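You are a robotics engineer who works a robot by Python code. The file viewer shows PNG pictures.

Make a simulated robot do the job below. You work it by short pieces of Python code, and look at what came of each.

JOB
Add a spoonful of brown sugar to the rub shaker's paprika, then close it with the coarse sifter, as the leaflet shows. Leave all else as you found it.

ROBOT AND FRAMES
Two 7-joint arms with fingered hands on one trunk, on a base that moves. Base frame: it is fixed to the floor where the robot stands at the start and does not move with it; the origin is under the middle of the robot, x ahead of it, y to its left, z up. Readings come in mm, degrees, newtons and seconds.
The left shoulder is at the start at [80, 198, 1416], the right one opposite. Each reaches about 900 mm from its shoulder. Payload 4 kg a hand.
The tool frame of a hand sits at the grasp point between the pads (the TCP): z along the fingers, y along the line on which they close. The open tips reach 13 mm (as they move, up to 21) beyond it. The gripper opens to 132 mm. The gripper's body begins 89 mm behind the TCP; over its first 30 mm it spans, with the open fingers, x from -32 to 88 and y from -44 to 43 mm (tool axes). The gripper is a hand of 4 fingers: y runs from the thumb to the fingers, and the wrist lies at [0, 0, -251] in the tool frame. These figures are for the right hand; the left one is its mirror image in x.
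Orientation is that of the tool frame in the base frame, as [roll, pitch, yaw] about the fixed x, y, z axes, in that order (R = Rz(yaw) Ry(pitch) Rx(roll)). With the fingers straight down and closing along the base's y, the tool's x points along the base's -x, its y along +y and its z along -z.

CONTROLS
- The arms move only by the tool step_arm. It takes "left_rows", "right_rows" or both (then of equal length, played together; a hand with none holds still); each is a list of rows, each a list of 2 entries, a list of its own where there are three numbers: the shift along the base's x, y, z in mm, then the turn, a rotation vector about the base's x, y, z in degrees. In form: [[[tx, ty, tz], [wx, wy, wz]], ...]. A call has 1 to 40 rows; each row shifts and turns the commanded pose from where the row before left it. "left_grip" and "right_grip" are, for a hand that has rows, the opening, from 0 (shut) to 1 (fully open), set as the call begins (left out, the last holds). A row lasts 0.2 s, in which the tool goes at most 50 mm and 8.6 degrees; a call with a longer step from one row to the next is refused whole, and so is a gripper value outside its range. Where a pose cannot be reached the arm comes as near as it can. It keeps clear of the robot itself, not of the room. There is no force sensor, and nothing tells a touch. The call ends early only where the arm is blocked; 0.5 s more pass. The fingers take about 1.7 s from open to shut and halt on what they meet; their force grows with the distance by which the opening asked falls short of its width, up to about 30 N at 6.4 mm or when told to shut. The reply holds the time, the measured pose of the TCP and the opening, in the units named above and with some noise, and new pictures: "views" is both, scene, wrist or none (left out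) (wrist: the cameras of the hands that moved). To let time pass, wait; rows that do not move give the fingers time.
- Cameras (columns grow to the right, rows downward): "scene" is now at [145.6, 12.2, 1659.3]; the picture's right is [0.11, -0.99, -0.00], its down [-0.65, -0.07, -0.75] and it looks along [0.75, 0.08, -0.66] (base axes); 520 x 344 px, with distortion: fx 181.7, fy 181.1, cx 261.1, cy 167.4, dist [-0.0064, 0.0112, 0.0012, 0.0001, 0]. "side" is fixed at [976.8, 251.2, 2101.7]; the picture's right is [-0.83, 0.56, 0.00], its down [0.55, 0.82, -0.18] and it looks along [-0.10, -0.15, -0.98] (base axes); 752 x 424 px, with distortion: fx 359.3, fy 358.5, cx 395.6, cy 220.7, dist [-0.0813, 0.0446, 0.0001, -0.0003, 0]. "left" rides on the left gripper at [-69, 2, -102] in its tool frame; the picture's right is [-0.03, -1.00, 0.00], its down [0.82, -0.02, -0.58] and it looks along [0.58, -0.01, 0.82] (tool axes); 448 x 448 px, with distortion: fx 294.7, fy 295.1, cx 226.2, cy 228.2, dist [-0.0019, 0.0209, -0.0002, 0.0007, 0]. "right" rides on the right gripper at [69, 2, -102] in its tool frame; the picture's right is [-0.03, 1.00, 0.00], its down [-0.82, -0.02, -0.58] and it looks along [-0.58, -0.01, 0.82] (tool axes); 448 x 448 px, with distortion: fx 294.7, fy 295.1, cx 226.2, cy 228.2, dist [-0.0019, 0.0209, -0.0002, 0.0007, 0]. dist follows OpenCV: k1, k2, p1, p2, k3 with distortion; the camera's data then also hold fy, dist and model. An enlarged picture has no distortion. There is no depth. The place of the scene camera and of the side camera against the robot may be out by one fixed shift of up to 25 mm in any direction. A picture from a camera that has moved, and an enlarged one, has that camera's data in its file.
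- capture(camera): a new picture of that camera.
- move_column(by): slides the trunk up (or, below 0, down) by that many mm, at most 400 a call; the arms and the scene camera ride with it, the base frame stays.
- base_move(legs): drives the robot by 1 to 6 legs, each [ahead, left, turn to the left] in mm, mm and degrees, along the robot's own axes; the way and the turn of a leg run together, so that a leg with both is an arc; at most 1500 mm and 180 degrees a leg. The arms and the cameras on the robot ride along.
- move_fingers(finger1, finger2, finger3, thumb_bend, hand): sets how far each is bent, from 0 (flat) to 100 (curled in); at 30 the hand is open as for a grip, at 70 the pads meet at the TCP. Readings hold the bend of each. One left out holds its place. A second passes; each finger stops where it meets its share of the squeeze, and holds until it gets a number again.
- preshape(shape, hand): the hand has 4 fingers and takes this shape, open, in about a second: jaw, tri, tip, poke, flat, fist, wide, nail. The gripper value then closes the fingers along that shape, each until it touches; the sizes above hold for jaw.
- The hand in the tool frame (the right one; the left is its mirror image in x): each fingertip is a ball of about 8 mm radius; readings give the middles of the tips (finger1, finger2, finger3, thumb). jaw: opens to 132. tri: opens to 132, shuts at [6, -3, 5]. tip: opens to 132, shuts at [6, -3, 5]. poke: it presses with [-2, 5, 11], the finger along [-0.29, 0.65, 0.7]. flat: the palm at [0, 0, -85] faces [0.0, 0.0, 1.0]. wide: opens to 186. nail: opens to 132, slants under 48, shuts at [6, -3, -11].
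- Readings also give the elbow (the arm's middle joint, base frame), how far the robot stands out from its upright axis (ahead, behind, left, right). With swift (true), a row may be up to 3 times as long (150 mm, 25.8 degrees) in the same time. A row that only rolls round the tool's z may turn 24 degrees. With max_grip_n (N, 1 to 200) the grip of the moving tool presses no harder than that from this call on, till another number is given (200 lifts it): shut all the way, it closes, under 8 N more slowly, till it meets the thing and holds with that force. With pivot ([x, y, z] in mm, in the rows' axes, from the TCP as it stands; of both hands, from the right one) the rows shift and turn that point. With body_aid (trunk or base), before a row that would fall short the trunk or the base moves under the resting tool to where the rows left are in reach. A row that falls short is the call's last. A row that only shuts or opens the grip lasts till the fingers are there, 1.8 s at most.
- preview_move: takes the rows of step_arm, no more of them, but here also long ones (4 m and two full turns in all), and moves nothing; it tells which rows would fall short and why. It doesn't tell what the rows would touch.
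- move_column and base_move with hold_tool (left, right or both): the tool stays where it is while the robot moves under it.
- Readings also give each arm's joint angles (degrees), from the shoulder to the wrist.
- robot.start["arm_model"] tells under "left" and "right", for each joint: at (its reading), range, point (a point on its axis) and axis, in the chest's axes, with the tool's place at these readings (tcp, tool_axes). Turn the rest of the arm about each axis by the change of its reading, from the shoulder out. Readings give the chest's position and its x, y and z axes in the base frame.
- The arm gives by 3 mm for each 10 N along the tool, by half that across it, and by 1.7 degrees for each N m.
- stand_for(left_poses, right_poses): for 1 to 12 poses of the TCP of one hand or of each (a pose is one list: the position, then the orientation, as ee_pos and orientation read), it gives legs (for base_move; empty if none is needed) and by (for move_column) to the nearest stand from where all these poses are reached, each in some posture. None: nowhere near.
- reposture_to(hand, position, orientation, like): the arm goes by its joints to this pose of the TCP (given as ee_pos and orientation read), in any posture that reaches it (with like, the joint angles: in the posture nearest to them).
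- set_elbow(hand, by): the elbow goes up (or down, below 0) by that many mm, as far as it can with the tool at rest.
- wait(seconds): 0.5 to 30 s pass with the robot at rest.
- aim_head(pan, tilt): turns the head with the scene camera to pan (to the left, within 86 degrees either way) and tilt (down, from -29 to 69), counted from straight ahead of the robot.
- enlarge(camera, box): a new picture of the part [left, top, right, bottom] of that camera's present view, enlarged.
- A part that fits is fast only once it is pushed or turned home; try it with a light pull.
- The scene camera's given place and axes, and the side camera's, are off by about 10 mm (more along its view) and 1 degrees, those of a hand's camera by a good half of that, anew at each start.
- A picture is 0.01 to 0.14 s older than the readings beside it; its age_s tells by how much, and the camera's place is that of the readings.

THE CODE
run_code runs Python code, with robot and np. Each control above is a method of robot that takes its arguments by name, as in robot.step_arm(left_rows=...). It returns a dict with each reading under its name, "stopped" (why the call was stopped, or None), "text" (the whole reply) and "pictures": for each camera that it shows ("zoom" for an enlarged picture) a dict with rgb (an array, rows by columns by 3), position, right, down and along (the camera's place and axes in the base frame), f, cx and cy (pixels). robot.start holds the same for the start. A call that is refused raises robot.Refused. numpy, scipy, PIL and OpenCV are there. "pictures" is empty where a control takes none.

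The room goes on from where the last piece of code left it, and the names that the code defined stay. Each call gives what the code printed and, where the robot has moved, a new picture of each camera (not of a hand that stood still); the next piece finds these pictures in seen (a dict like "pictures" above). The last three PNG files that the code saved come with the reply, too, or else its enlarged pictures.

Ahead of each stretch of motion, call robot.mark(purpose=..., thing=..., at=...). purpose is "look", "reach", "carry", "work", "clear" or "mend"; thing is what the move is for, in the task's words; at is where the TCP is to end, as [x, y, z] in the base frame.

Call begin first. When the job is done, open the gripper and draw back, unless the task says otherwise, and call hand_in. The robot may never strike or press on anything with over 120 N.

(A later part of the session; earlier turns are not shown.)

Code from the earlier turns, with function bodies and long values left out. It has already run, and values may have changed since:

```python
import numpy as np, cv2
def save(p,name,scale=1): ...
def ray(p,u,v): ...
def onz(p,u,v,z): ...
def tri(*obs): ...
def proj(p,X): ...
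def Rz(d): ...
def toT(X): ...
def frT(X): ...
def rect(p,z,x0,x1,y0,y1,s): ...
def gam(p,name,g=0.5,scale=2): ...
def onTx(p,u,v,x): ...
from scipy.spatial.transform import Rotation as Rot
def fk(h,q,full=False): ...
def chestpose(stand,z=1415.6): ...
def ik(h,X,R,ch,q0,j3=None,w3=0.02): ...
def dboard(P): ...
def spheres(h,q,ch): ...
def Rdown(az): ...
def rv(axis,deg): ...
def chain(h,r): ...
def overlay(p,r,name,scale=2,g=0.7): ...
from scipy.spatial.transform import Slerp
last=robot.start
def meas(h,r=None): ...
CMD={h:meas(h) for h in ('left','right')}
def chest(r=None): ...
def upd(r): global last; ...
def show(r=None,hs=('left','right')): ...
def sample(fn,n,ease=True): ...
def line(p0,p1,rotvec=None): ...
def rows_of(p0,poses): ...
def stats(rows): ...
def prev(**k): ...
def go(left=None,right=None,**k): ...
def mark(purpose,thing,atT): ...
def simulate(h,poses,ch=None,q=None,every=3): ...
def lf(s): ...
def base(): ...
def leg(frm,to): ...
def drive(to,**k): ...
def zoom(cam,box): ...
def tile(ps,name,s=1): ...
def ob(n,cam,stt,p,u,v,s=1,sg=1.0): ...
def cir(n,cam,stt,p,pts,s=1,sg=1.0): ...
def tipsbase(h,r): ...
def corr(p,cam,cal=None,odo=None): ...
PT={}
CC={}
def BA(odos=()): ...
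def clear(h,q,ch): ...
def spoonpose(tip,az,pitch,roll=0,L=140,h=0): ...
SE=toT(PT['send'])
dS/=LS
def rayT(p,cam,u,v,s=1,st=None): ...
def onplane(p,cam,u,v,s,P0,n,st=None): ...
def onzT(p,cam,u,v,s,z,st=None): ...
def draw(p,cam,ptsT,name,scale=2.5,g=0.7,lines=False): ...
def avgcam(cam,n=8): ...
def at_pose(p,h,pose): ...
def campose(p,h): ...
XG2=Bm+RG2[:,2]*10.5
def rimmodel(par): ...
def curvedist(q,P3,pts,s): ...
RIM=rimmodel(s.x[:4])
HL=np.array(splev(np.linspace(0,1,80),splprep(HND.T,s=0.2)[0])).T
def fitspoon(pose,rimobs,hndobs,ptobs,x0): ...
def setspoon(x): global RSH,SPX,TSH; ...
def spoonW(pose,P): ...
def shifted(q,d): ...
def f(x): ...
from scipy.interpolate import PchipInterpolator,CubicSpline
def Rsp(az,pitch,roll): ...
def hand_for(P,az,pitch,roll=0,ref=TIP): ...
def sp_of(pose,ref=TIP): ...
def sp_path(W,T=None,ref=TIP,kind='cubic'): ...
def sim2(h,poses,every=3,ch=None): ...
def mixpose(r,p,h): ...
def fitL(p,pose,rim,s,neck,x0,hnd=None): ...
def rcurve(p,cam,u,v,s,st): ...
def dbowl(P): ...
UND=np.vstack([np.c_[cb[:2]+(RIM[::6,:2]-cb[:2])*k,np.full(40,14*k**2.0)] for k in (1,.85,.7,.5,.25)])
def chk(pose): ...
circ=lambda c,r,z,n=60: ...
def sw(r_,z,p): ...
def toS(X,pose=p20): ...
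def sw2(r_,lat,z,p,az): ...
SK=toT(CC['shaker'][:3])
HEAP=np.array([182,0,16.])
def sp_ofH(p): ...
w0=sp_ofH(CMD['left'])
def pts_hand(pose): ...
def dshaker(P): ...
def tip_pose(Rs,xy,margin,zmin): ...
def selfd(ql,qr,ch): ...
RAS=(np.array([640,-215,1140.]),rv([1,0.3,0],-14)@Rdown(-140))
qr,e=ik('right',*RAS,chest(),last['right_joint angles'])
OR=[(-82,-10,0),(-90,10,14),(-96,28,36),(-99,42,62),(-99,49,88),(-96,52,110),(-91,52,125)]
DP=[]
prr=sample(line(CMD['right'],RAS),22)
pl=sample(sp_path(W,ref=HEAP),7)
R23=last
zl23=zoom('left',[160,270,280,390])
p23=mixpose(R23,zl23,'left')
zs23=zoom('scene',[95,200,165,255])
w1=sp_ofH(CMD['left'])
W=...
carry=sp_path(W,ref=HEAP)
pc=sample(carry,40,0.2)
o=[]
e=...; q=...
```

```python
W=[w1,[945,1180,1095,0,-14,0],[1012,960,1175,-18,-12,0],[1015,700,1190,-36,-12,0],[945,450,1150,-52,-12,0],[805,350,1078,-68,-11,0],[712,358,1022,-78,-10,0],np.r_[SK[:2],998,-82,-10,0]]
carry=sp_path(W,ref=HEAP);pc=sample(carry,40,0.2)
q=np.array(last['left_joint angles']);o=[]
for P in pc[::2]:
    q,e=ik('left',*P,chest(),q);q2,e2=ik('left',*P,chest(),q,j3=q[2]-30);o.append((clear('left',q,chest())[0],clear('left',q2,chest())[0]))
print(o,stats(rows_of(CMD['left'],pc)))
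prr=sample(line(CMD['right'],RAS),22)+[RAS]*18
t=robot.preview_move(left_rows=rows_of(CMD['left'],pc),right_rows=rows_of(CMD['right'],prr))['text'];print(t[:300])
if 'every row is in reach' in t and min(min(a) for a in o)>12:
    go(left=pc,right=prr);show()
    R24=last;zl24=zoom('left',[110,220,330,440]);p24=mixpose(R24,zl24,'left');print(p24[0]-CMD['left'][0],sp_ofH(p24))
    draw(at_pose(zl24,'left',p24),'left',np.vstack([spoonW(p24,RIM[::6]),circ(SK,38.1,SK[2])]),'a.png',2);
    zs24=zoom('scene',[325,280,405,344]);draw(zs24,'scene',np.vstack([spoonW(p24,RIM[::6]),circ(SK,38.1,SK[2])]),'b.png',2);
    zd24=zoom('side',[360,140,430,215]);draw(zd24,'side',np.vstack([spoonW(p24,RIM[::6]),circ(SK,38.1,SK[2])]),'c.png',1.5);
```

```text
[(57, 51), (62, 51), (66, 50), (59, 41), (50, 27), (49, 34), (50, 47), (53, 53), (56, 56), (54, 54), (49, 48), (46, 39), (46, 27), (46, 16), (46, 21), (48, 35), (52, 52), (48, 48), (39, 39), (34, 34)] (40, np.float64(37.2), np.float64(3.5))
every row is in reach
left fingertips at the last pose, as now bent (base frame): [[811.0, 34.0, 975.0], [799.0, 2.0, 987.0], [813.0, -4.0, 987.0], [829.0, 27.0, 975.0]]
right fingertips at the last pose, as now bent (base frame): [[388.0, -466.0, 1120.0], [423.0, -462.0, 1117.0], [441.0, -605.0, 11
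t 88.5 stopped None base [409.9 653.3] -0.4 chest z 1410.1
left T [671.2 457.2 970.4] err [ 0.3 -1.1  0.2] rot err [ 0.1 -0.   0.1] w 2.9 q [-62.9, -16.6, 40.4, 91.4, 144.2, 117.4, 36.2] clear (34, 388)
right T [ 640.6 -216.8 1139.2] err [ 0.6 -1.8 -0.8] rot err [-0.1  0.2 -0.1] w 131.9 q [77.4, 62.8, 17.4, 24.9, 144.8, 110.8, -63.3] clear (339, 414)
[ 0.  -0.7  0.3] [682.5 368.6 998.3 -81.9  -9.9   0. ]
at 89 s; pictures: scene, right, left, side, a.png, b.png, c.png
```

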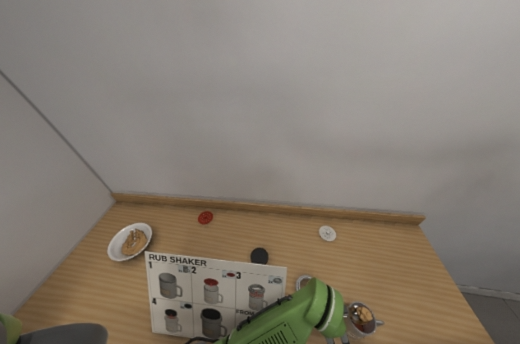

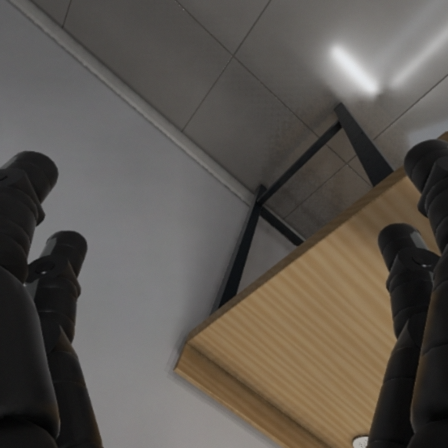

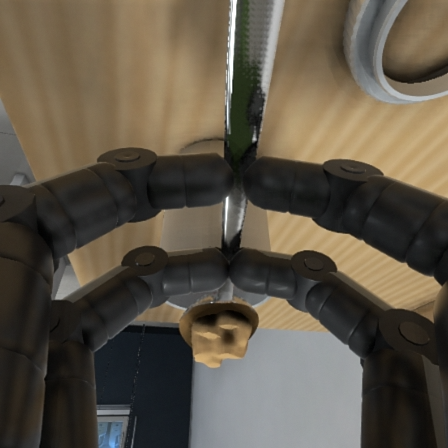

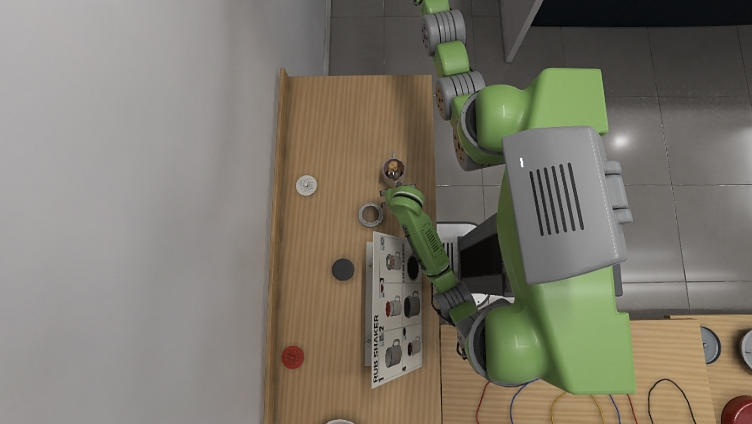

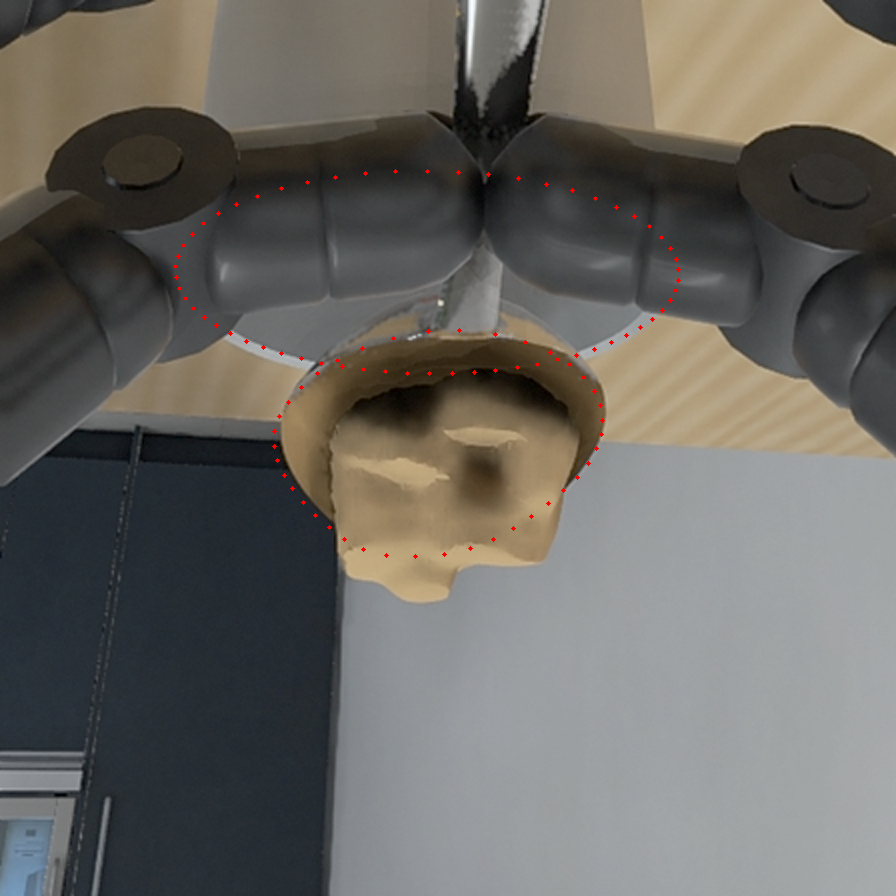

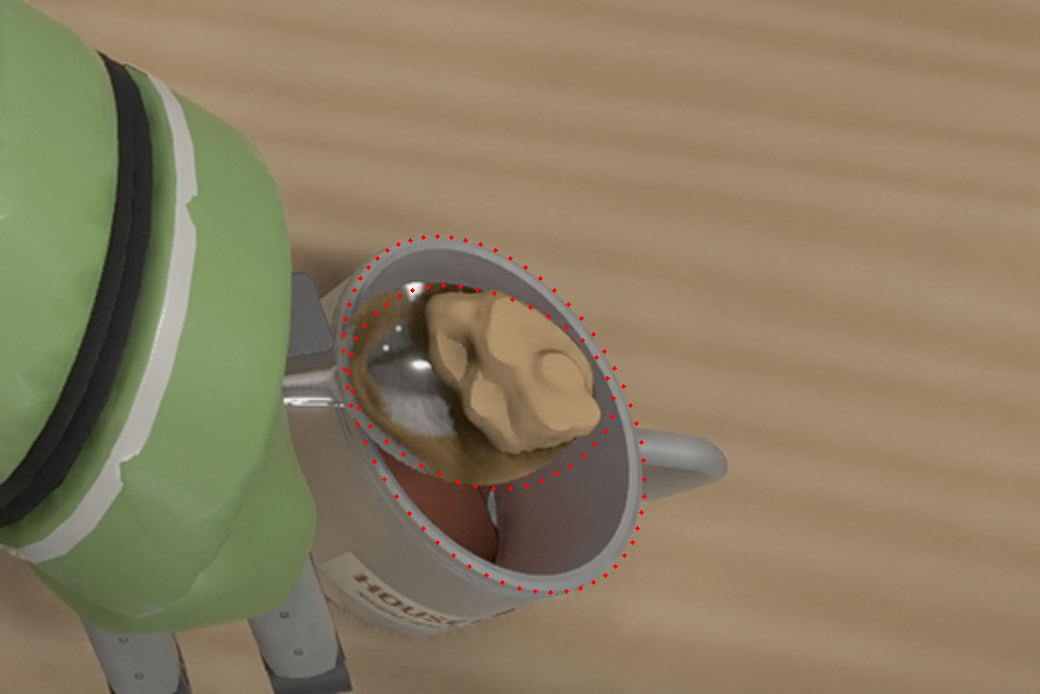

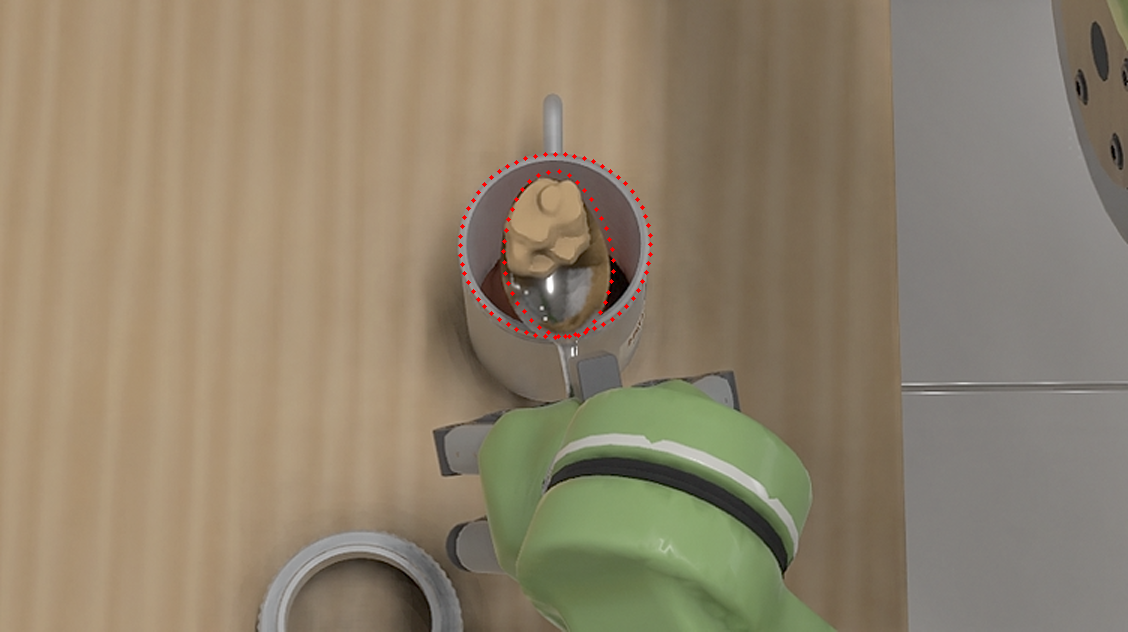

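```python
OR=[(-86,2,5),(-90,15,14),(-96,31,36),(-99,44,62),(-99,50,88),(-97,52,104)]
W=[sp_ofH(CMD['left'])]
for az,p,r_ in OR:
    P,z=tip_pose(Rsp(az,p,r_),SK[:2]+[2,1],7,945);W.append(np.r_[SK[:2]+[2,1],z,az,p,r_])
print(np.array(W))
pl=sample(sp_path(W,T=[0,14,30,58,87,114,131],ref=HEAP,kind='pchip'),24)
print(stats(rows_of(CMD['left'],pl)),min(min(dshaker(spoonW(p,UND)).min(),dshaker(spoonW(p,HL)).min()-3) for p in pl))
t=robot.preview_move(left_rows=rows_of(CMD['left'],pl))['text'];print(t[:200])
if 'every row is in reach' in t:
    mark('work','spoonful of brown sugar',pl[-1][0])
    go(left=pl);show(hs=('left',))
    R25=last;zl25=zoom('left',[110,220,330,440]);p25=mixpose(R25,zl25,'left');print(p25[0]-CMD['left'][0],sp_ofH(p25))
    draw(at_pose(zl25,'left',p25),'left',np.vstack([spoonW(p25,RIM[::6]),circ(SK,38.1,SK[2])]),'a.png',2);
    zs25=zoom('scene',[325,280,405,344]);gam(zs25,'b.png',0.7,2)
    zd25=zoom('side',[360,140,430,215]);gam(zd25,'c.png',0.7,1.5)
```

```text
[[682.3 369.3 998.  -82.  -10.    0. ]
 [684.3 370.3 985.  -86.    2.    5. ]
 [684.3 370.3 980.  -90.   15.   14. ]
 [684.3 370.3 972.  -96.   31.   36. ]
 [684.3 370.3 971.  -99.   44.   62. ]
 [684.3 370.3 970.  -99.   50.   88. ]
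 [684.3 370.3 968.  -97.   52.  104. ]]
(24, np.float64(7.5), np.float64(6.8)) 6.664091351606232
every row is in reach
left fingertips at the last pose, as now bent (base frame): [[829.0, -17.0, 1052.0], [809.0, -29.0, 1025.0], [799.0, -35.0, 1035.0], [816.0, -23.0, 1064.0]]
t 93.8 stopped None base [409.9 653.3] -0.4 chest z 1410.1
left T [ 701.5  421.8 1044.1] err [-0.5 -1.   0.2] rot err [-0.2 -0.1 -0.1] w 2.4 q [-92.4, -24.5, 43.0, 63.8, 61.3, 79.1, 27.1] clear (98, 389)
[-0.5 -0.9  0.4] [683.9 369.1 968.6 -96.8  51.8 104.2]
at 94 s; pictures: scene, left, side, a.png, b.png, c.png
```

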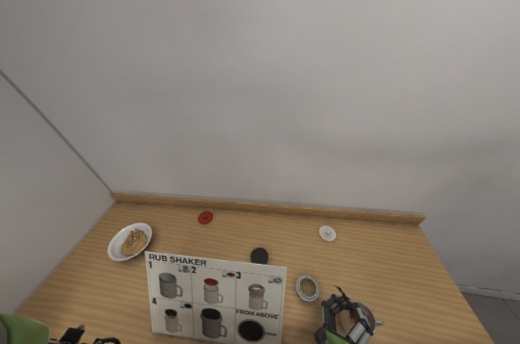

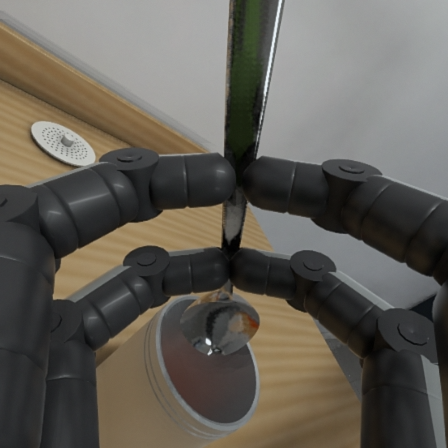

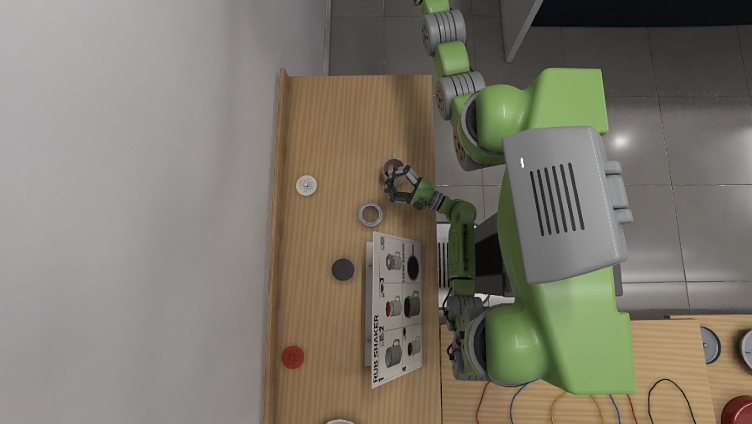

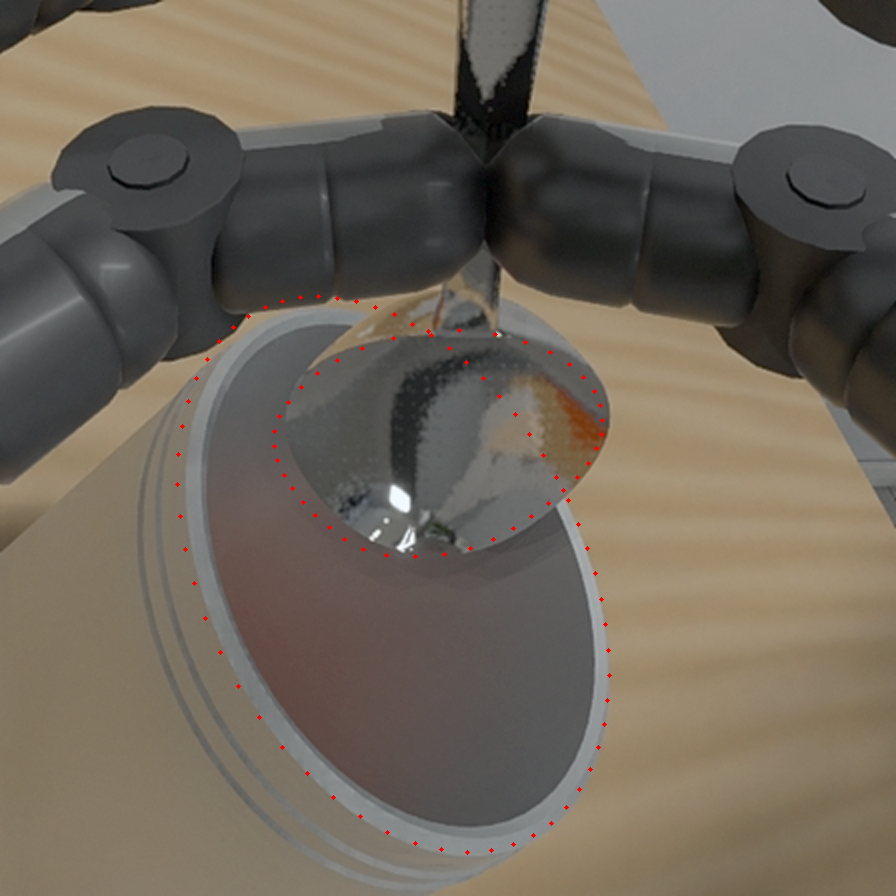

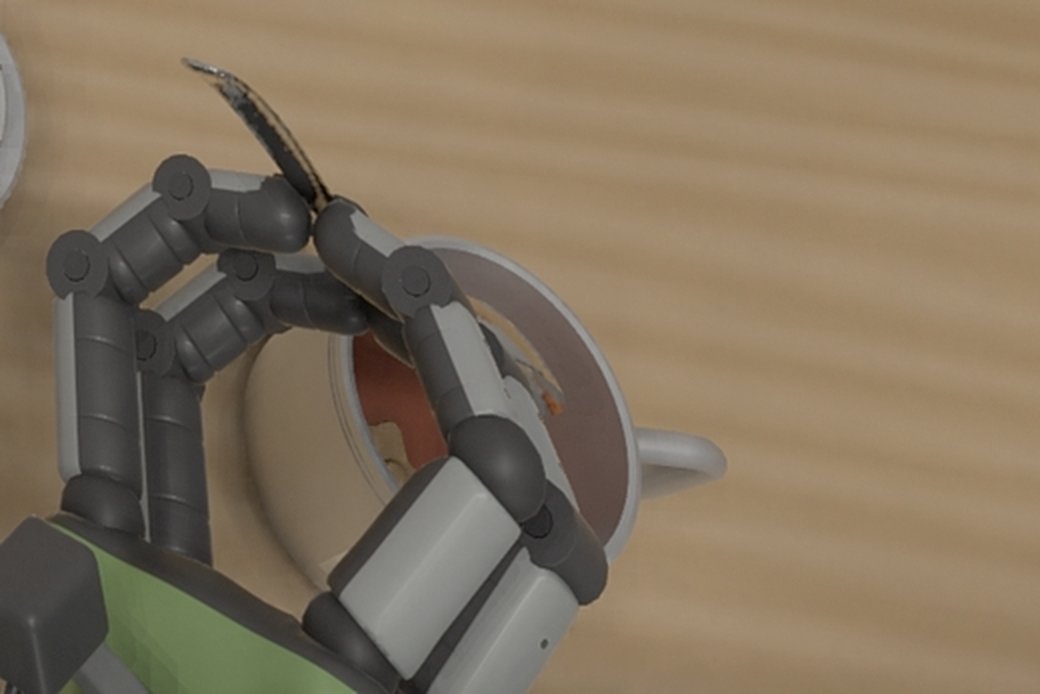

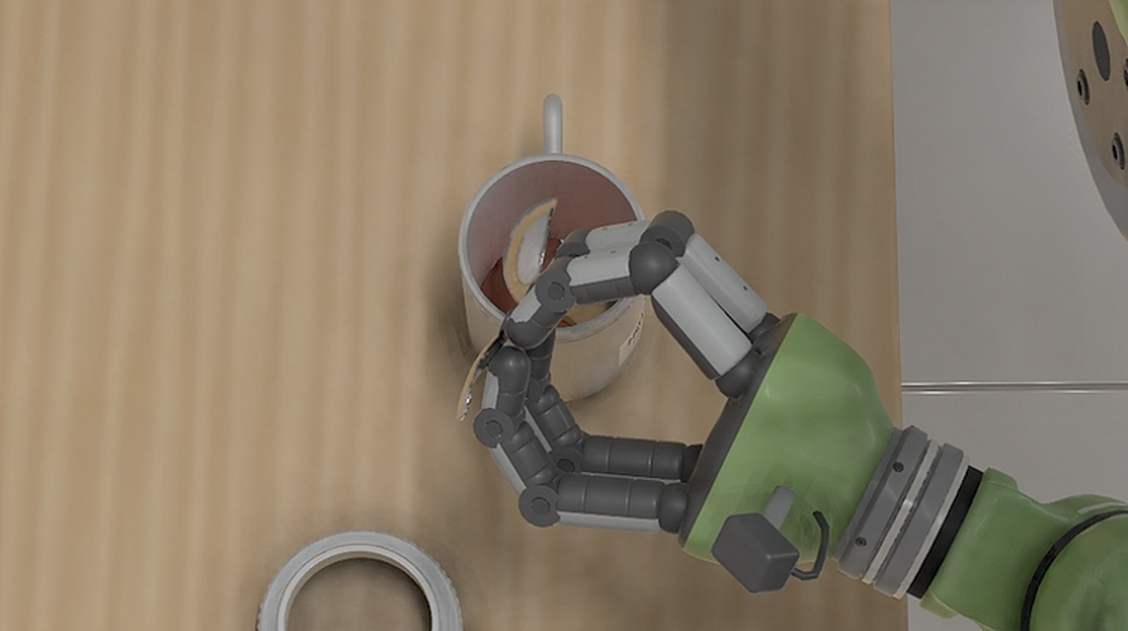

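```python
setspoon(np.array([0.4,0.3,-6.6,-1.0,-10.4,3.0]))
REF=np.array([88,0,11.])
w2=sp_of(CMD['left'],REF);print(w2)
AZP=70
PLc=SE+dS*88+[-2,0,0];PLc[2]=861.5+11
W=[w2,np.r_[w2[:3]+[8,-2,42],-92,46,88],[790,420,1095,-55,22,42],[900,490,1060,0,6,10],[968,590,985,50,0,0],np.r_[PLc+[0,0,30],AZP,0,0]]
back=sp_path(W,ref=REF);pb=sample(back,36,0.12)
print(stats(rows_of(CMD['left'],pb)),'shaker',min(min(dshaker(spoonW(p,UND)).min(),dshaker(spoonW(p,HL)).min()-3) for p in pb),'board',min(dboard(pts_hand(p)).min() for p in pb),'x',max(pts_hand(p)[:,0].max() for p in pb))
PL=hand_for(PLc,AZP,0,0,REF);print(PL[0],XG2)
sim2('left',pb+[PL],3)
for zc_ in (1390,1410,1430):
    ch=(np.r_[chest()[0][:2],zc_],chest()[1]);q,e=ik('left',*PL,ch,np.array([-29,38,9,31,141,96,164.]));q2,_=ik('left',*PL,ch,q,j3=q[2]-10);print(zc_,q,e.round(1),clear('left',q,ch),clear('left',q2,ch))
print(robot.preview_move(left_rows=rows_of(CMD['left'],pb+[PL]))['text'][:300])
```

```text
[ 696.1  425.7 1043.2  -96.2   51.3  106. ]
(36, np.float64(19.4), np.float64(11.2)) shaker 9.728343106807692 board 108.60389598597882 x 1048.5224800232127
[985.7 625.1 865.9] [989.8 625.1 864.7]
0 [ 702.3  422.8 1045.9] [-92.6 -27.4  50.2  58.2  61.1  80.3  27.9] 0.0 (98, 389) 98 98
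3 [ 706.8  422.9 1073.8] [-94.1 -20.8  51.6  59.6  65.6  95.5  15.3] 0.0 (121, 387) 121 121
6 [ 728.   421.5 1099.5] [-89.8   0.6  46.3  54.3  63.1 124.7   2.3] 0.0 (147, 365) 147 147
9 [ 764.6  420.6 1098.4] [-79.6  24.3  35.9  43.9  60.1 150.9   1.7] 0.0 (155, 319) 148 155
12 [ 805.4  426.4 1086.9] [-68.4  38.2  28.9  36.9  69.4 161.7  15.6] 0.0 (127, 266) 127 144
15 [ 843.8  443.2 1075.4] [-58.6  40.6  28.5  36.5  86.2 159.   37.3] 0.0 (97, 219) 93 118
18 [ 879.  470. 1063.] [-50.4  36.8  31.4  39.4 100.3 153.1  58.8] 0.0 (69, 180) 58 89
21 [ 911.2  504.6 1047.6] [-43.6  31.1  34.9  42.9 110.8 146.   80.3] 0.0 (49, 146) 35 68
24 [ 939.2  543.1 1026.3] [-38.3  26.3  36.7  44.7 117.9 138.  101.8] 0.0 (33, 120) 18 52
27 [961.5 579.  994.6] [-34.2  24.6  35.5  43.5 123.1 129.4 122.2] 0.0 (17, 98) 3 37
30 [976.3 606.2 948.7] [-31.1  27.   30.4  38.4 129.  119.2 141.2] 0.0 (5, 82) -10 27
33 [984.3 622.2 904.8] [-29.1  32.3  23.4  31.4 135.  108.9 155.7] 0.0 (2, 70) -11 32
36 [985.7 625.1 865.9] [-28.7  38.3  16.   24.  140.2  97.6 163.8] 0.0 (4, 68) -10 33
1390 [-28.7  35.1  20.   28.  137.5 103.8 160.2] 0.0 (-13, 68) (-23, 68)
1410 [-28.7  38.3  16.   24.  140.2  97.6 163.8] 0.0 (4, 68) (-7, 68)
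1430 [-28.7  43.7  10.4  18.4 143.2  90.  168.1] 0.0 (27, 68) (13, 68)
left hand would fall short: row 10, 11, 12, 13, 14, 15, 16, 17, 18, 19, 20, 21, 22, 23, 24, 25, 26 (row 10: the arm would meet the other arm; short by 10.0 mm and 8.0 degrees; another posture of the arm reaches the last pose; with body_aid the robot looks for a place from which the rows are in reach
at 94 s; pictures: scene, side
```

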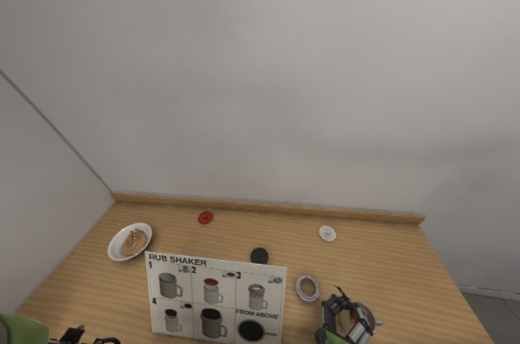

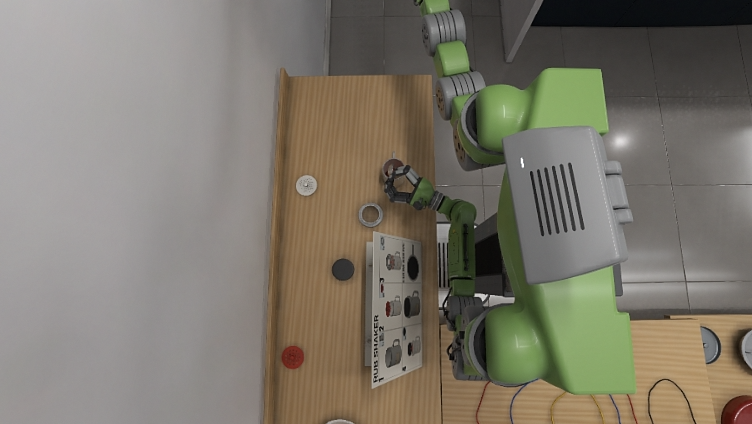

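```python
mark('carry','spoon',PL[0])
print(last['trunk travel left (down, up)'])
c_before=chest()[0][2]
r=upd(robot.move_column(by=float(last['trunk travel left (down, up)'][1])));dz=chest()[0][2]-c_before
for h in CMD: CMD[h]=(CMD[h][0]+[0,0,dz],CMD[h][1])
show();print(last['trunk travel left (down, up)'])
w2=sp_of(CMD['left'],REF)
PLc=SE+dS*84+[3,0,0];PLc[2]=861.5+11;PL=hand_for(PLc,AZP,0,0,REF)
W=[w2,np.r_[w2[:3]+[14,0,14],-96,47,90],[790,440,1075,-80,28,50],[880,480,1060,-25,8,12],[955,560,1010,30,0,0],[985,607,945,62,0,0],np.r_[PLc+[0,0,25],AZP,0,0]]
back=sp_path(W,ref=REF,T=[0,3,9.5,18,26,31.5,35]);pb=sample(back,40,0.1)
print(stats(rows_of(CMD['left'],pb)),'shaker',min(min(dshaker(spoonW(p,UND)).min(),dshaker(spoonW(p,HL)).min()-3) for p in pb),'board',min(dboard(pts_hand(p)).min() for p in pb),'x',max(pts_hand(p)[:,0].max() for p in pb))
sim2('left',pb+[PL],4)
print(robot.preview_move(left_rows=rows_of(CMD['left'],pb[:-2]+[pb[-1],PL]))['text'][:300])
```

```text
[-820.0, 20.0]
t 95.0 stopped None base [409.9 653.3] -0.4 chest z 1429.4
left T [ 702.7  422.2 1063.7] err [ 0.7 -0.6  0.5] rot err [-0.2 -0.1  0. ] w 2.5 q [-92.3, -24.8, 43.5, 63.6, 61.4, 79.1, 27.1] clear (104, 390)
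right T [ 641.  -217.  1158.7] err [ 1.  -2.  -0.6] rot err [-0.1  0.2 -0.2] w 131.9 q [77.5, 62.9, 17.2, 25.2, 144.6, 111.3, -63.5] clear (353, 418)
[-840.0, 0.0]
(40, np.float64(15.8), np.float64(9.4)) shaker 21.742003114841268 board 94.19458695207591 x 1054.686353439149
0 [ 702.5  422.8 1063.9] [-92.1 -27.3  50.   58.   61.1  79.5  28.6] 0.0 (104, 389) 104 104
4 [ 716.   424.1 1075.9] [-92.2 -20.4  50.7  58.7  68.5  93.   18.2] 0.0 (115, 378) 115 115
8 [ 759.1  433.  1076.7] [-84.4  -4.2  47.7  55.7  76.  114.1  11.3] 0.0 (110, 332) 110 110
12 [ 809.3  446.2 1068.9] [-71.1  14.9  41.2  49.2  83.8 134.5  13.2] 0.0 (101, 271) 101 101
16 [ 848.8  461.5 1062.2] [-58.1  27.5  35.6  43.6  95.8 145.4  29.5] 0.0 (79, 218) 70 95
20 [ 885.2  485.3 1052. ] [-47.8  27.2  36.4  44.4 112.1 141.7  58.3] 0.0 (56, 175) 44 75
24 [ 923.4  521.8 1032.7] [-40.7  22.5  38.4  46.4 122.9 131.9  88.1] 0.0 (39, 137) 27 58
28 [ 957.4  563.4 1001. ] [-35.7  23.1  35.6  43.6 127.2 123.  116. ] 0.0 (27, 103) 14 46
32 [980.4 599.1 956.2] [-31.5  30.3  27.2  35.2 131.9 114.2 142.3] 0.0 (26, 78) 11 48
36 [988.9 617.9 905.9] [-29.1  38.6  17.4  25.4 138.6 101.4 160.3] 0.0 (28, 65) 13 55
40 [989.7 621.2 865.9] [-28.8  51.3   1.7  16.7 144.4  86.6 170. ] 0.0 (38, 64) 27 38
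every row is in reach
left fingertips at the last pose, as now bent (base frame): [[1158.0, -48.0, 875.0], [1185.0, -25.0, 881.0], [1176.0, -15.0, 881.0], [1147.0, -35.0, 875.0]]
at 95 s; pictures: scene, right, left, side
```

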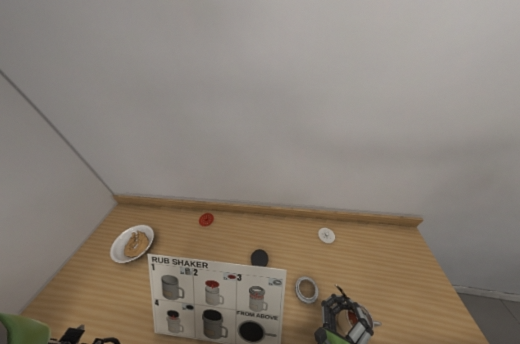

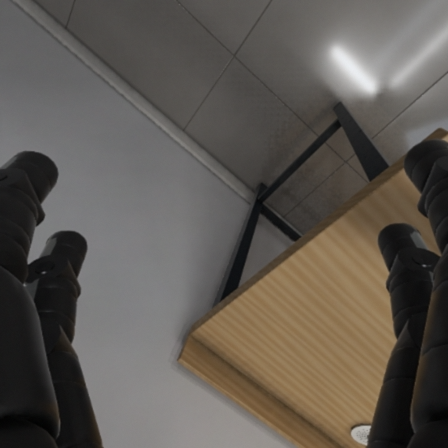

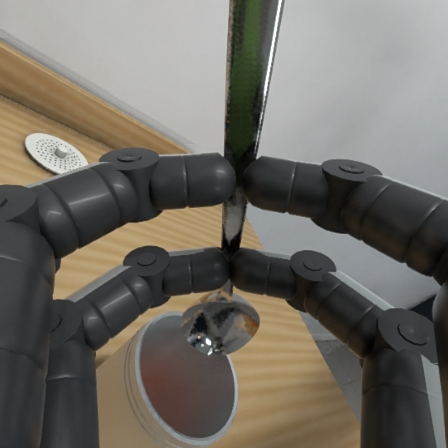

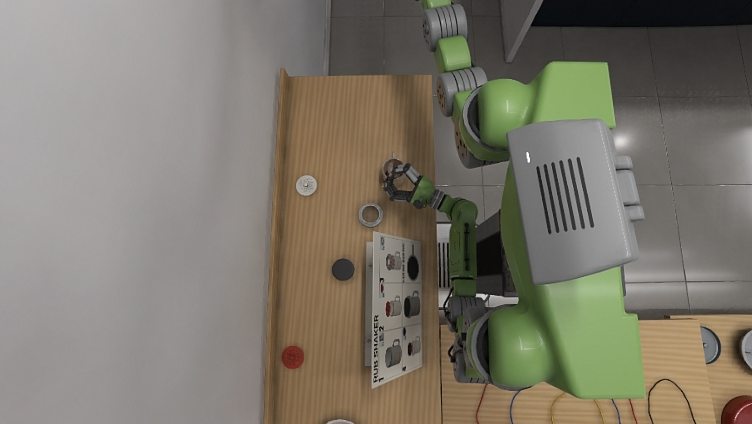

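```python
def retime(fn,v=40,w=8.0,ease=3,n=None):
    S=np.linspace(0,1,301);P=[fn(s) for s in S]
    c=np.r_[0,np.cumsum([max(np.linalg.norm(b[0]-a[0])/v,np.degrees(Rot.from_matrix(b[1]@a[1].T).magnitude())/w,1e-6) for a,b in zip(P[:-1],P[1:])])]
    n=n or int(np.ceil(c[-1]+ease))
    return sample(lambda t:fn(float(np.interp(t*c[-1],c,S))),n,min(0.45,ease/n))
pb=retime(back,v=35,w=8.2);print(stats(rows_of(CMD['left'],pb)))
t=robot.preview_move(left_rows=rows_of(CMD['left'],pb+[PL]))['text'];print(t[:200])
if 'every row is in reach' in t:
    go(left=pb);show(hs=('left',))
    R26=last;zl26=zoom('left',[110,110,370,420]);p26=mixpose(R26,zl26,'left');print(p26[0]-CMD['left'][0],sp_of(p26,REF))
    draw(at_pose(zl26,'left',p26),'left',np.vstack([spoonW(p26,RIM[::6]),circ(toT(CC['red'][:3]),37.9,865.6)]),'a.png',2.5);
    zd26=zoom('side',[360,140,430,215]);gam(zd26,'b.png',0.7,1.5)
```

```text
(34, np.float64(28.5), np.float64(8.1))
every row is in reach
left fingertips at the last pose, as now bent (base frame): [[1158.0, -48.0, 876.0], [1186.0, -25.0, 881.0], [1177.0, -15.0, 881.0], [1147.0, -35.0, 876.0]]
t 103.2 stopped None base [409.9 653.3] -0.4 chest z 1429.7
left T [991.6 620.2 892.9] err [ 1.9 -1.   2. ] rot err [-0.2  0.1 -0.1] w 2.4 q [-28.8, 46.9, -6.2, 42.8, 137.4, 104.4, 159.9] clear (10, 64)
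[ 1.5 -0.7  1.6] [991.4 619.7 899.1  69.9   0.2   0. ]
at 103 s; pictures: scene, left, side, a.png, b.png
```

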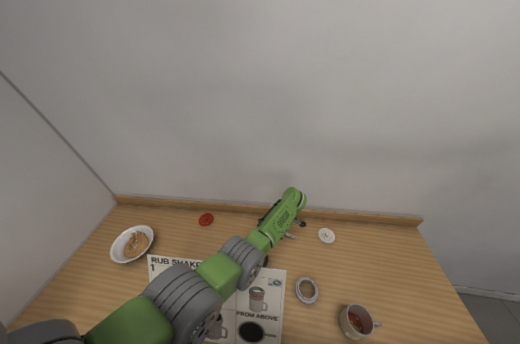

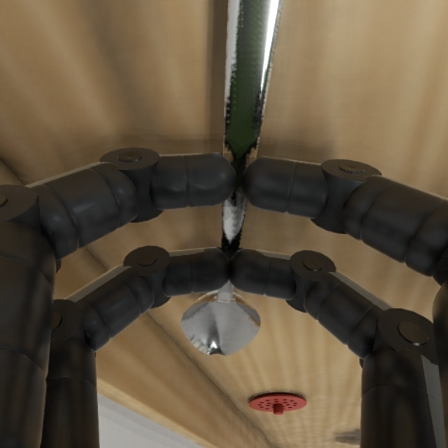

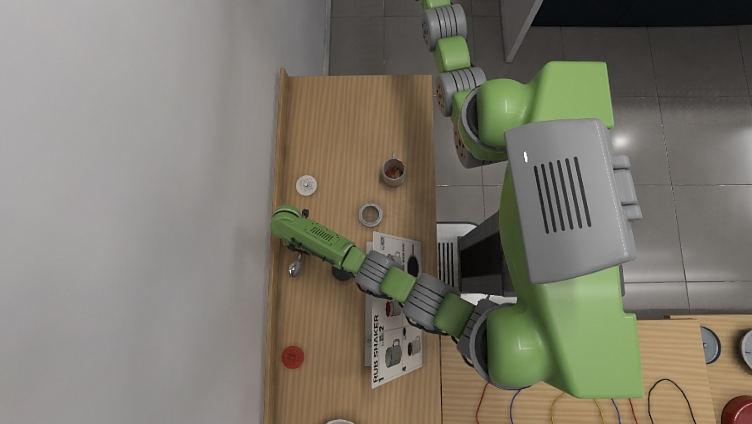

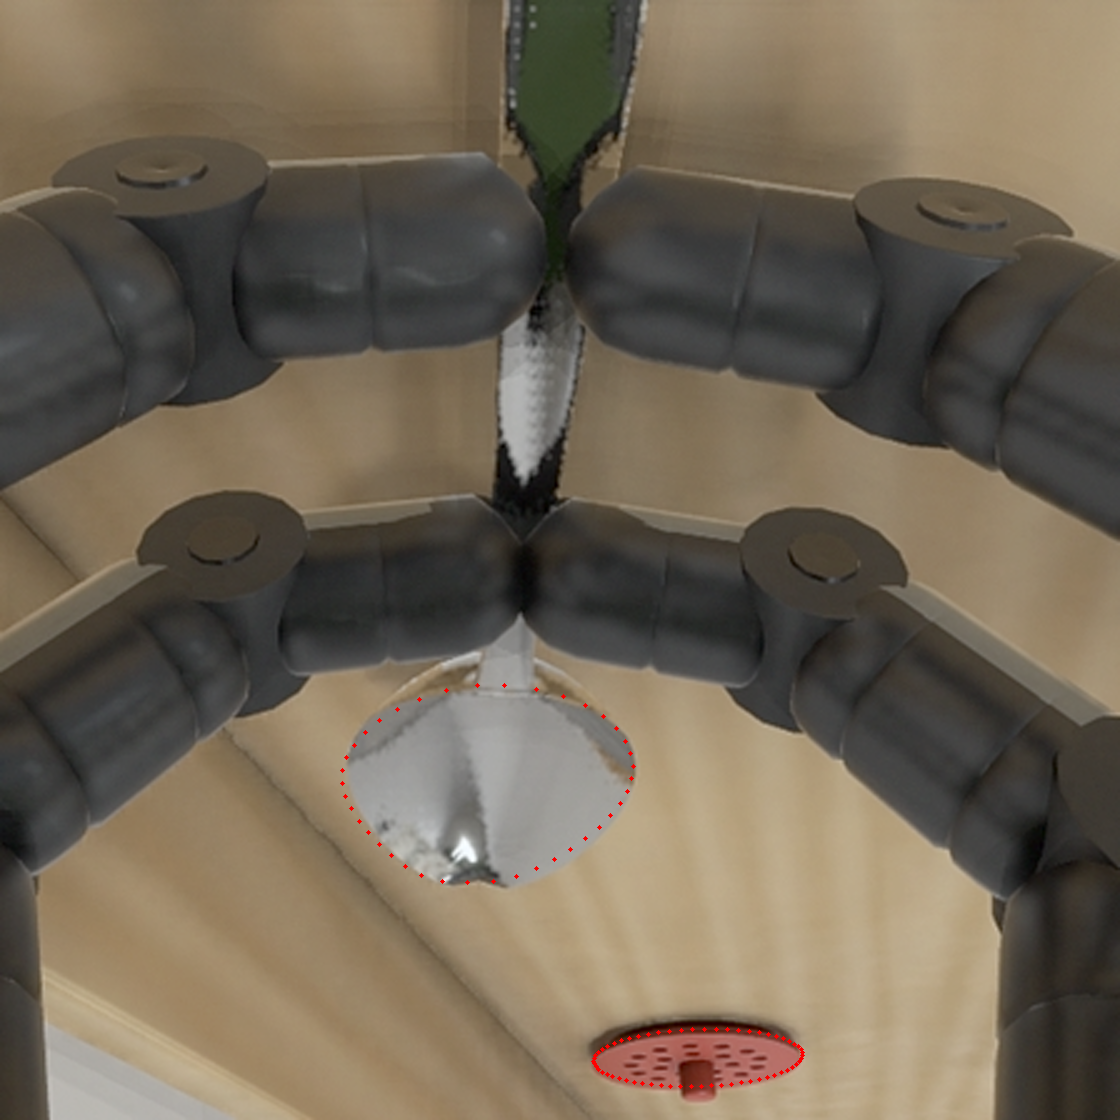

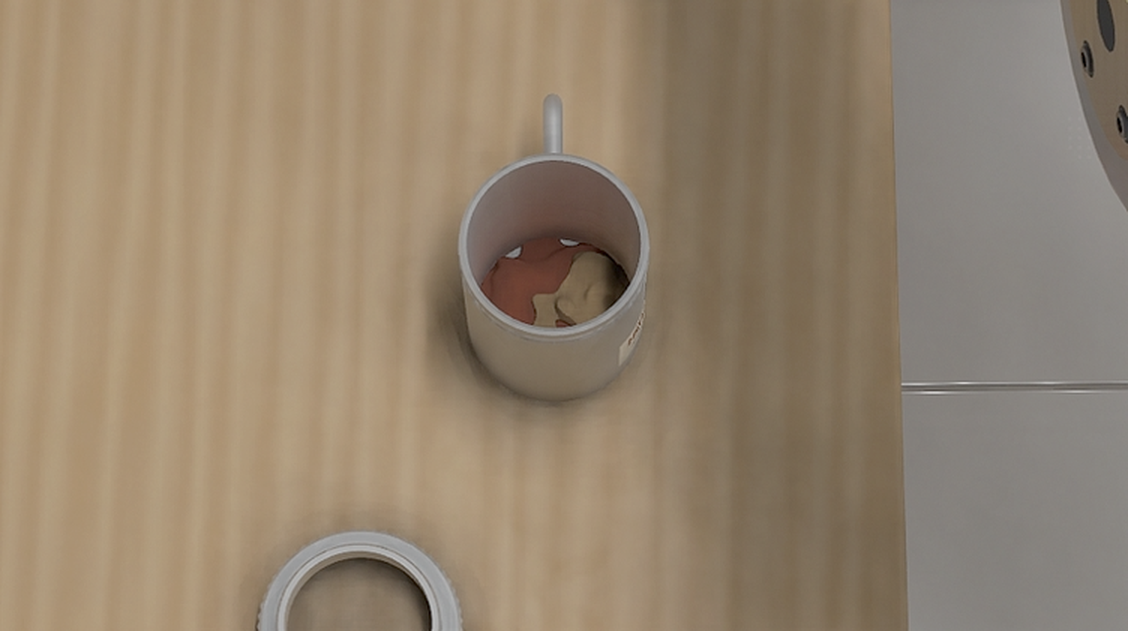

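```python
PL2=(PL[0]+[-1,0,-1.0],PL[1])
pl=sample(line(CMD['left'],PL2),6)
go(left=pl);show(hs=('left',))
mark('clear','spoon',PL2[0]+[0,0,40])
go(left=[PL2]*4,left_grip=0.2);show(hs=('left',));print(last['left_fingertips'])
zl27=zoom('left',[110,110,370,420]);gam(zl27,'a.png',0.7,2)
```

```text
t 104.9 stopped None base [409.9 653.3] -0.4 chest z 1429.1
left T [990.7 620.5 866.8] err [ 2.  -0.7  1.9] rot err [-0.3  0.2 -0. ] w 2.1 q [-28.8, 52.0, -10.0, 33.8, 141.9, 94.1, 165.8] clear (18, 65)
t 107.0 stopped None base [409.9 653.3] -0.4 chest z 1428.5
left T [990.7 621.  864.7] err [ 2.  -0.2 -0.2] rot err [-0.2  0.  -0.3] w 25.1 q [-28.9, 52.0, -10.1, 33.7, 141.8, 94.0, 165.9] clear (17, 65)
[[-18.2, 21.8, -10.4], [18.6, 20.2, -11.2], [18.4, -20.7, -11.0], [-17.0, -21.1, -11.4]]
at 107 s; pictures: scene, left, side, a.png
```

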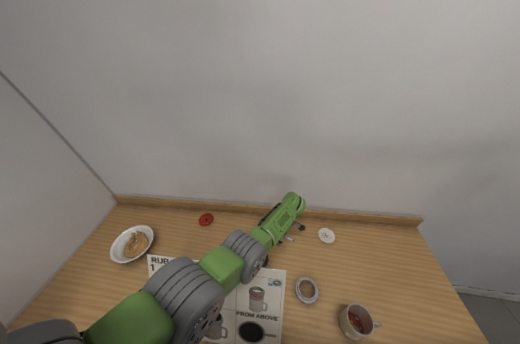

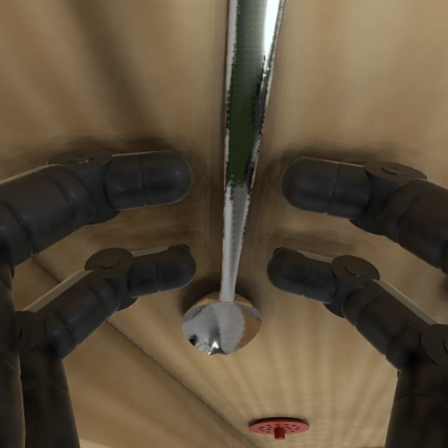

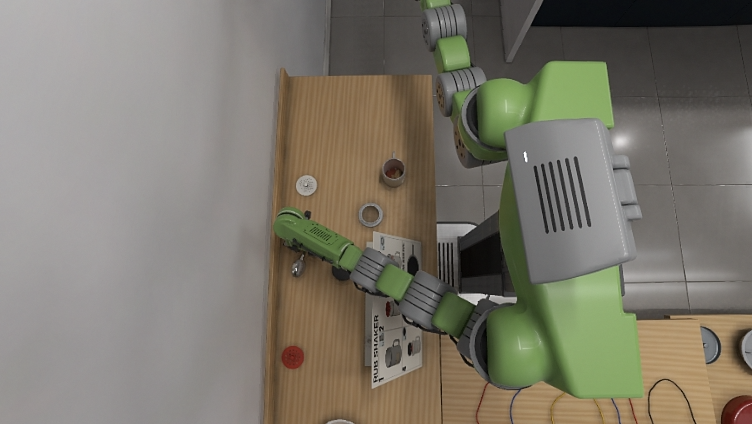

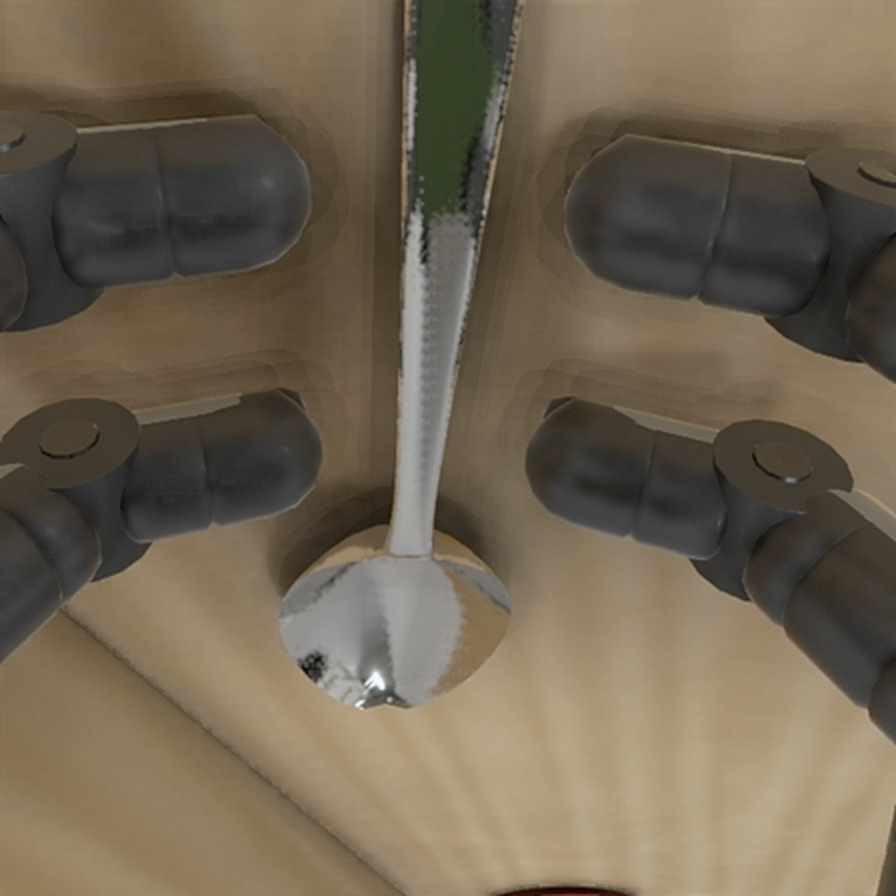

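```python
RK=toT(CC['red'][:3]);print(RK,toT(PT['rknob']))
AZR=10
dR=np.array([np.cos(np.radians(AZR)),np.sin(np.radians(AZR)),0]);nR=np.array([-dR[1],dR[0],0])
RR=rv(nR,4)@Rdown(AZR)
PINCH=np.array([18,0,-10.8])
def at_pinch(P,R): return np.array(P,float)-R@PINCH,R
GR=at_pinch([RK[0],RK[1],876.8],RR)
def wp_path(poses,T=None):
    X=np.array([p[0] for p in poses]);Rs=Rot.from_matrix(np.array([p[1] for p in poses]))
    from scipy.spatial.transform import RotationSpline
    if T is None: T=np.r_[0,np.cumsum([np.linalg.norm(X[i+1]-X[i])+2*np.degrees((Rs[i+1]*Rs[i].inv()).magnitude()) for i in range(len(X)-1)])]
    T=np.array(T,float)/T[-1];c=CubicSpline(T,X,bc_type='natural');sl=Slerp(T,Rs)
    return lambda s:(c(s),sl(min(max(s,0),1)).as_matrix())
p0=CMD['left']
WP=[p0,(p0[0]+[2,2,35],p0[1]),(np.array([1003,700,985.]),rv([-.8,.6,0],-3)@Rdown(55)),(np.array([1010,860,1010.]),rv(nR,3)@Rdown(30)),(np.array([1010,965,960.]),rv(nR,4)@Rdown(13)),(GR[0]+[0,0,40],RR)]
pr_=retime(wp_path(WP),v=40,w=8)
print(stats(rows_of(CMD['left'],pr_)))
q=np.array(last['left_joint angles'])
for P in pr_[::2]+[pr_[-1],GR]:
    q,e=ik('left',*P,chest(),q);q2,e2=ik('left',*P,chest(),q,j3=q[2]-25);print(P[0],q,round(e,1),clear('left',q,chest()),clear('left',q2,chest())[0])
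print(robot.preview_move(left_rows=rows_of(CMD['left'],pr_+[GR]))['text'][:200])
```

```text
[1026.1  993.8  865.6] [1026.   993.2  876.7]
(16, np.float64(38.4), np.float64(6.4))
[989.  621.3 871.3] [-28.9  45.2   9.8  17.8 143.   90.4 168.1] 0.0 (32, 64) 14
[992.5 628.8 921.6] [-27.6  33.6  22.4  30.4 137.  107.2 153.9] 0.0 (24, 61) 5
[1000.9  680.4  975.5] [-20.1  23.2  34.   42.  133.8 121.9 125.9] 0.0 (26, 52) 2
[1006.8  751.8 1002.5] [-11.   20.2  38.   46.  131.  131.3  99.6] 0.0 (30, 40) 5
[1009.4  827.8 1011.7] [ -2.   21.3  38.   46.  128.8 136.6  75.5] 0.0 (35, 27) 7
[1010.6  903.6 1001.6] [  6.4  24.3  35.1  43.1 130.5 134.3  57.6] 0.0 (38, 20) 10
[1010.   965.7  959. ] [ 12.8  29.2  28.5  36.5 138.1 121.6  48.4] 0.0 (36, 18) 12
[1008.   988.2  913.2] [ 15.1  33.7  21.8  29.8 145.  108.7  50.4] 0.0 (34, 20) 11
[1007.7  990.5  907.3] [ 15.4  34.6  20.8  28.8 145.8 106.9  50.8] 0.0 (34, 20) 12
[1007.7  990.5  867.3] [ 15.3  42.1  12.1  20.1 151.8  93.6  56.8] 0.0 (42, 20) 22
every row is in reach
left fingertips at the last pose, as now bent (base frame): [[1363.0, 256.0, 881.0], [1396.0, 242.0, 878.0], [1413.0, 281.0, 878.0], [1380.0, 295.0, 881.0]]
at 107 s; pictures: scene, side
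```

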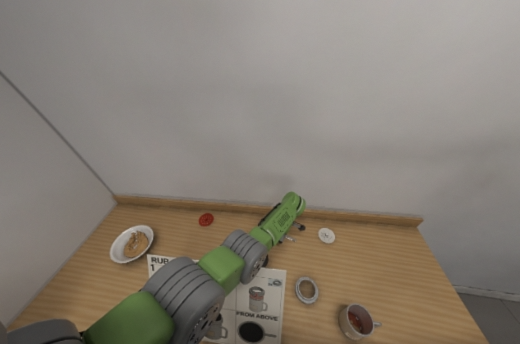

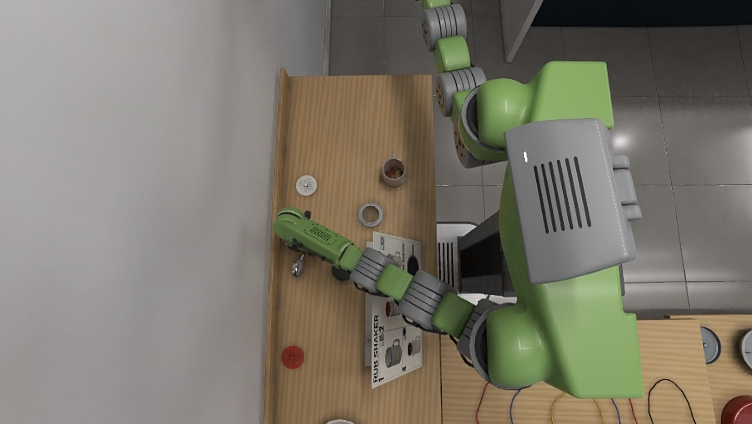

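```python
WP=[p0,(p0[0]+[3,0,45],p0[1]),(np.array([1008,680,1025.]),rv([-.8,.6,0],-2)@Rdown(58)),(np.array([1012,850,1070.]),rv(nR,2)@Rdown(32)),(np.array([1012,970,1000.]),rv(nR,4)@Rdown(14)),(GR[0]+[0,0,40],RR)]
pr_=retime(wp_path(WP),v=42,w=8)
q=np.array(last['left_joint angles']);o=[]
for P in pr_:
    q,e=ik('left',*P,chest(),q);q2,e2=ik('left',*P,chest(),q,j3=q[2]-22);o.append((*clear('left',q,chest()),clear('left',q2,chest())[0]))
print(o)
t=robot.preview_move(left_rows=rows_of(CMD['left'],pr_+[GR]))['text'];print(t[:100])
if 'every row is in reach' in t and np.min(o)>5:
    mark('reach','coarse sifter',GR[0])
    go(left=pr_);show(hs=('left',));print(last['left_fingertips'])
    R28=last;zl28=zoom('left',[100,30,370,330]);p28=mixpose(R28,zl28,'left');print(p28[0]-CMD['left'][0])
    draw(at_pose(zl28,'left',p28),'left',np.vstack([circ(RK,37.9,865.6),circ(RK,6,876.7,16)]),'a.png',2.5);
```

```text
[(32, 64, 14), (28, 63, 10), (29, 60, 11), (34, 55, 15), (42, 49, 20), (47, 42, 21), (49, 37, 22), (50, 32, 23), (50, 29, 32), (51, 26, 37), (51, 23, 35), (51, 20, 26), (50, 18, 24), (47, 16, 22), (42, 17, 18), (36, 19, 15), (34, 20, 13), (34, 20, 13)]
every row is in reach
left fingertips at the last pose, as now bent (base frame): [[1363.0, 257.0, 8
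t 111.5 stopped None base [409.9 653.3] -0.4 chest z 1432.1
left T [1006.9  990.   909.6] err [-0.8 -0.5  2.3] rot err [0.  0.3 0.2] w 25.1 q [15.2, 36.8, 11.7, 38.1, 143.7, 110.7, 49.2] clear (24, 21)
[[-18.2, 21.8, -10.4], [18.6, 20.2, -11.2], [18.4, -20.7, -11.0], [-17.0, -21.1, -11.4]]
[-0.9 -0.6  2.1]
at 112 s; pictures: scene, left, side, a.png
```

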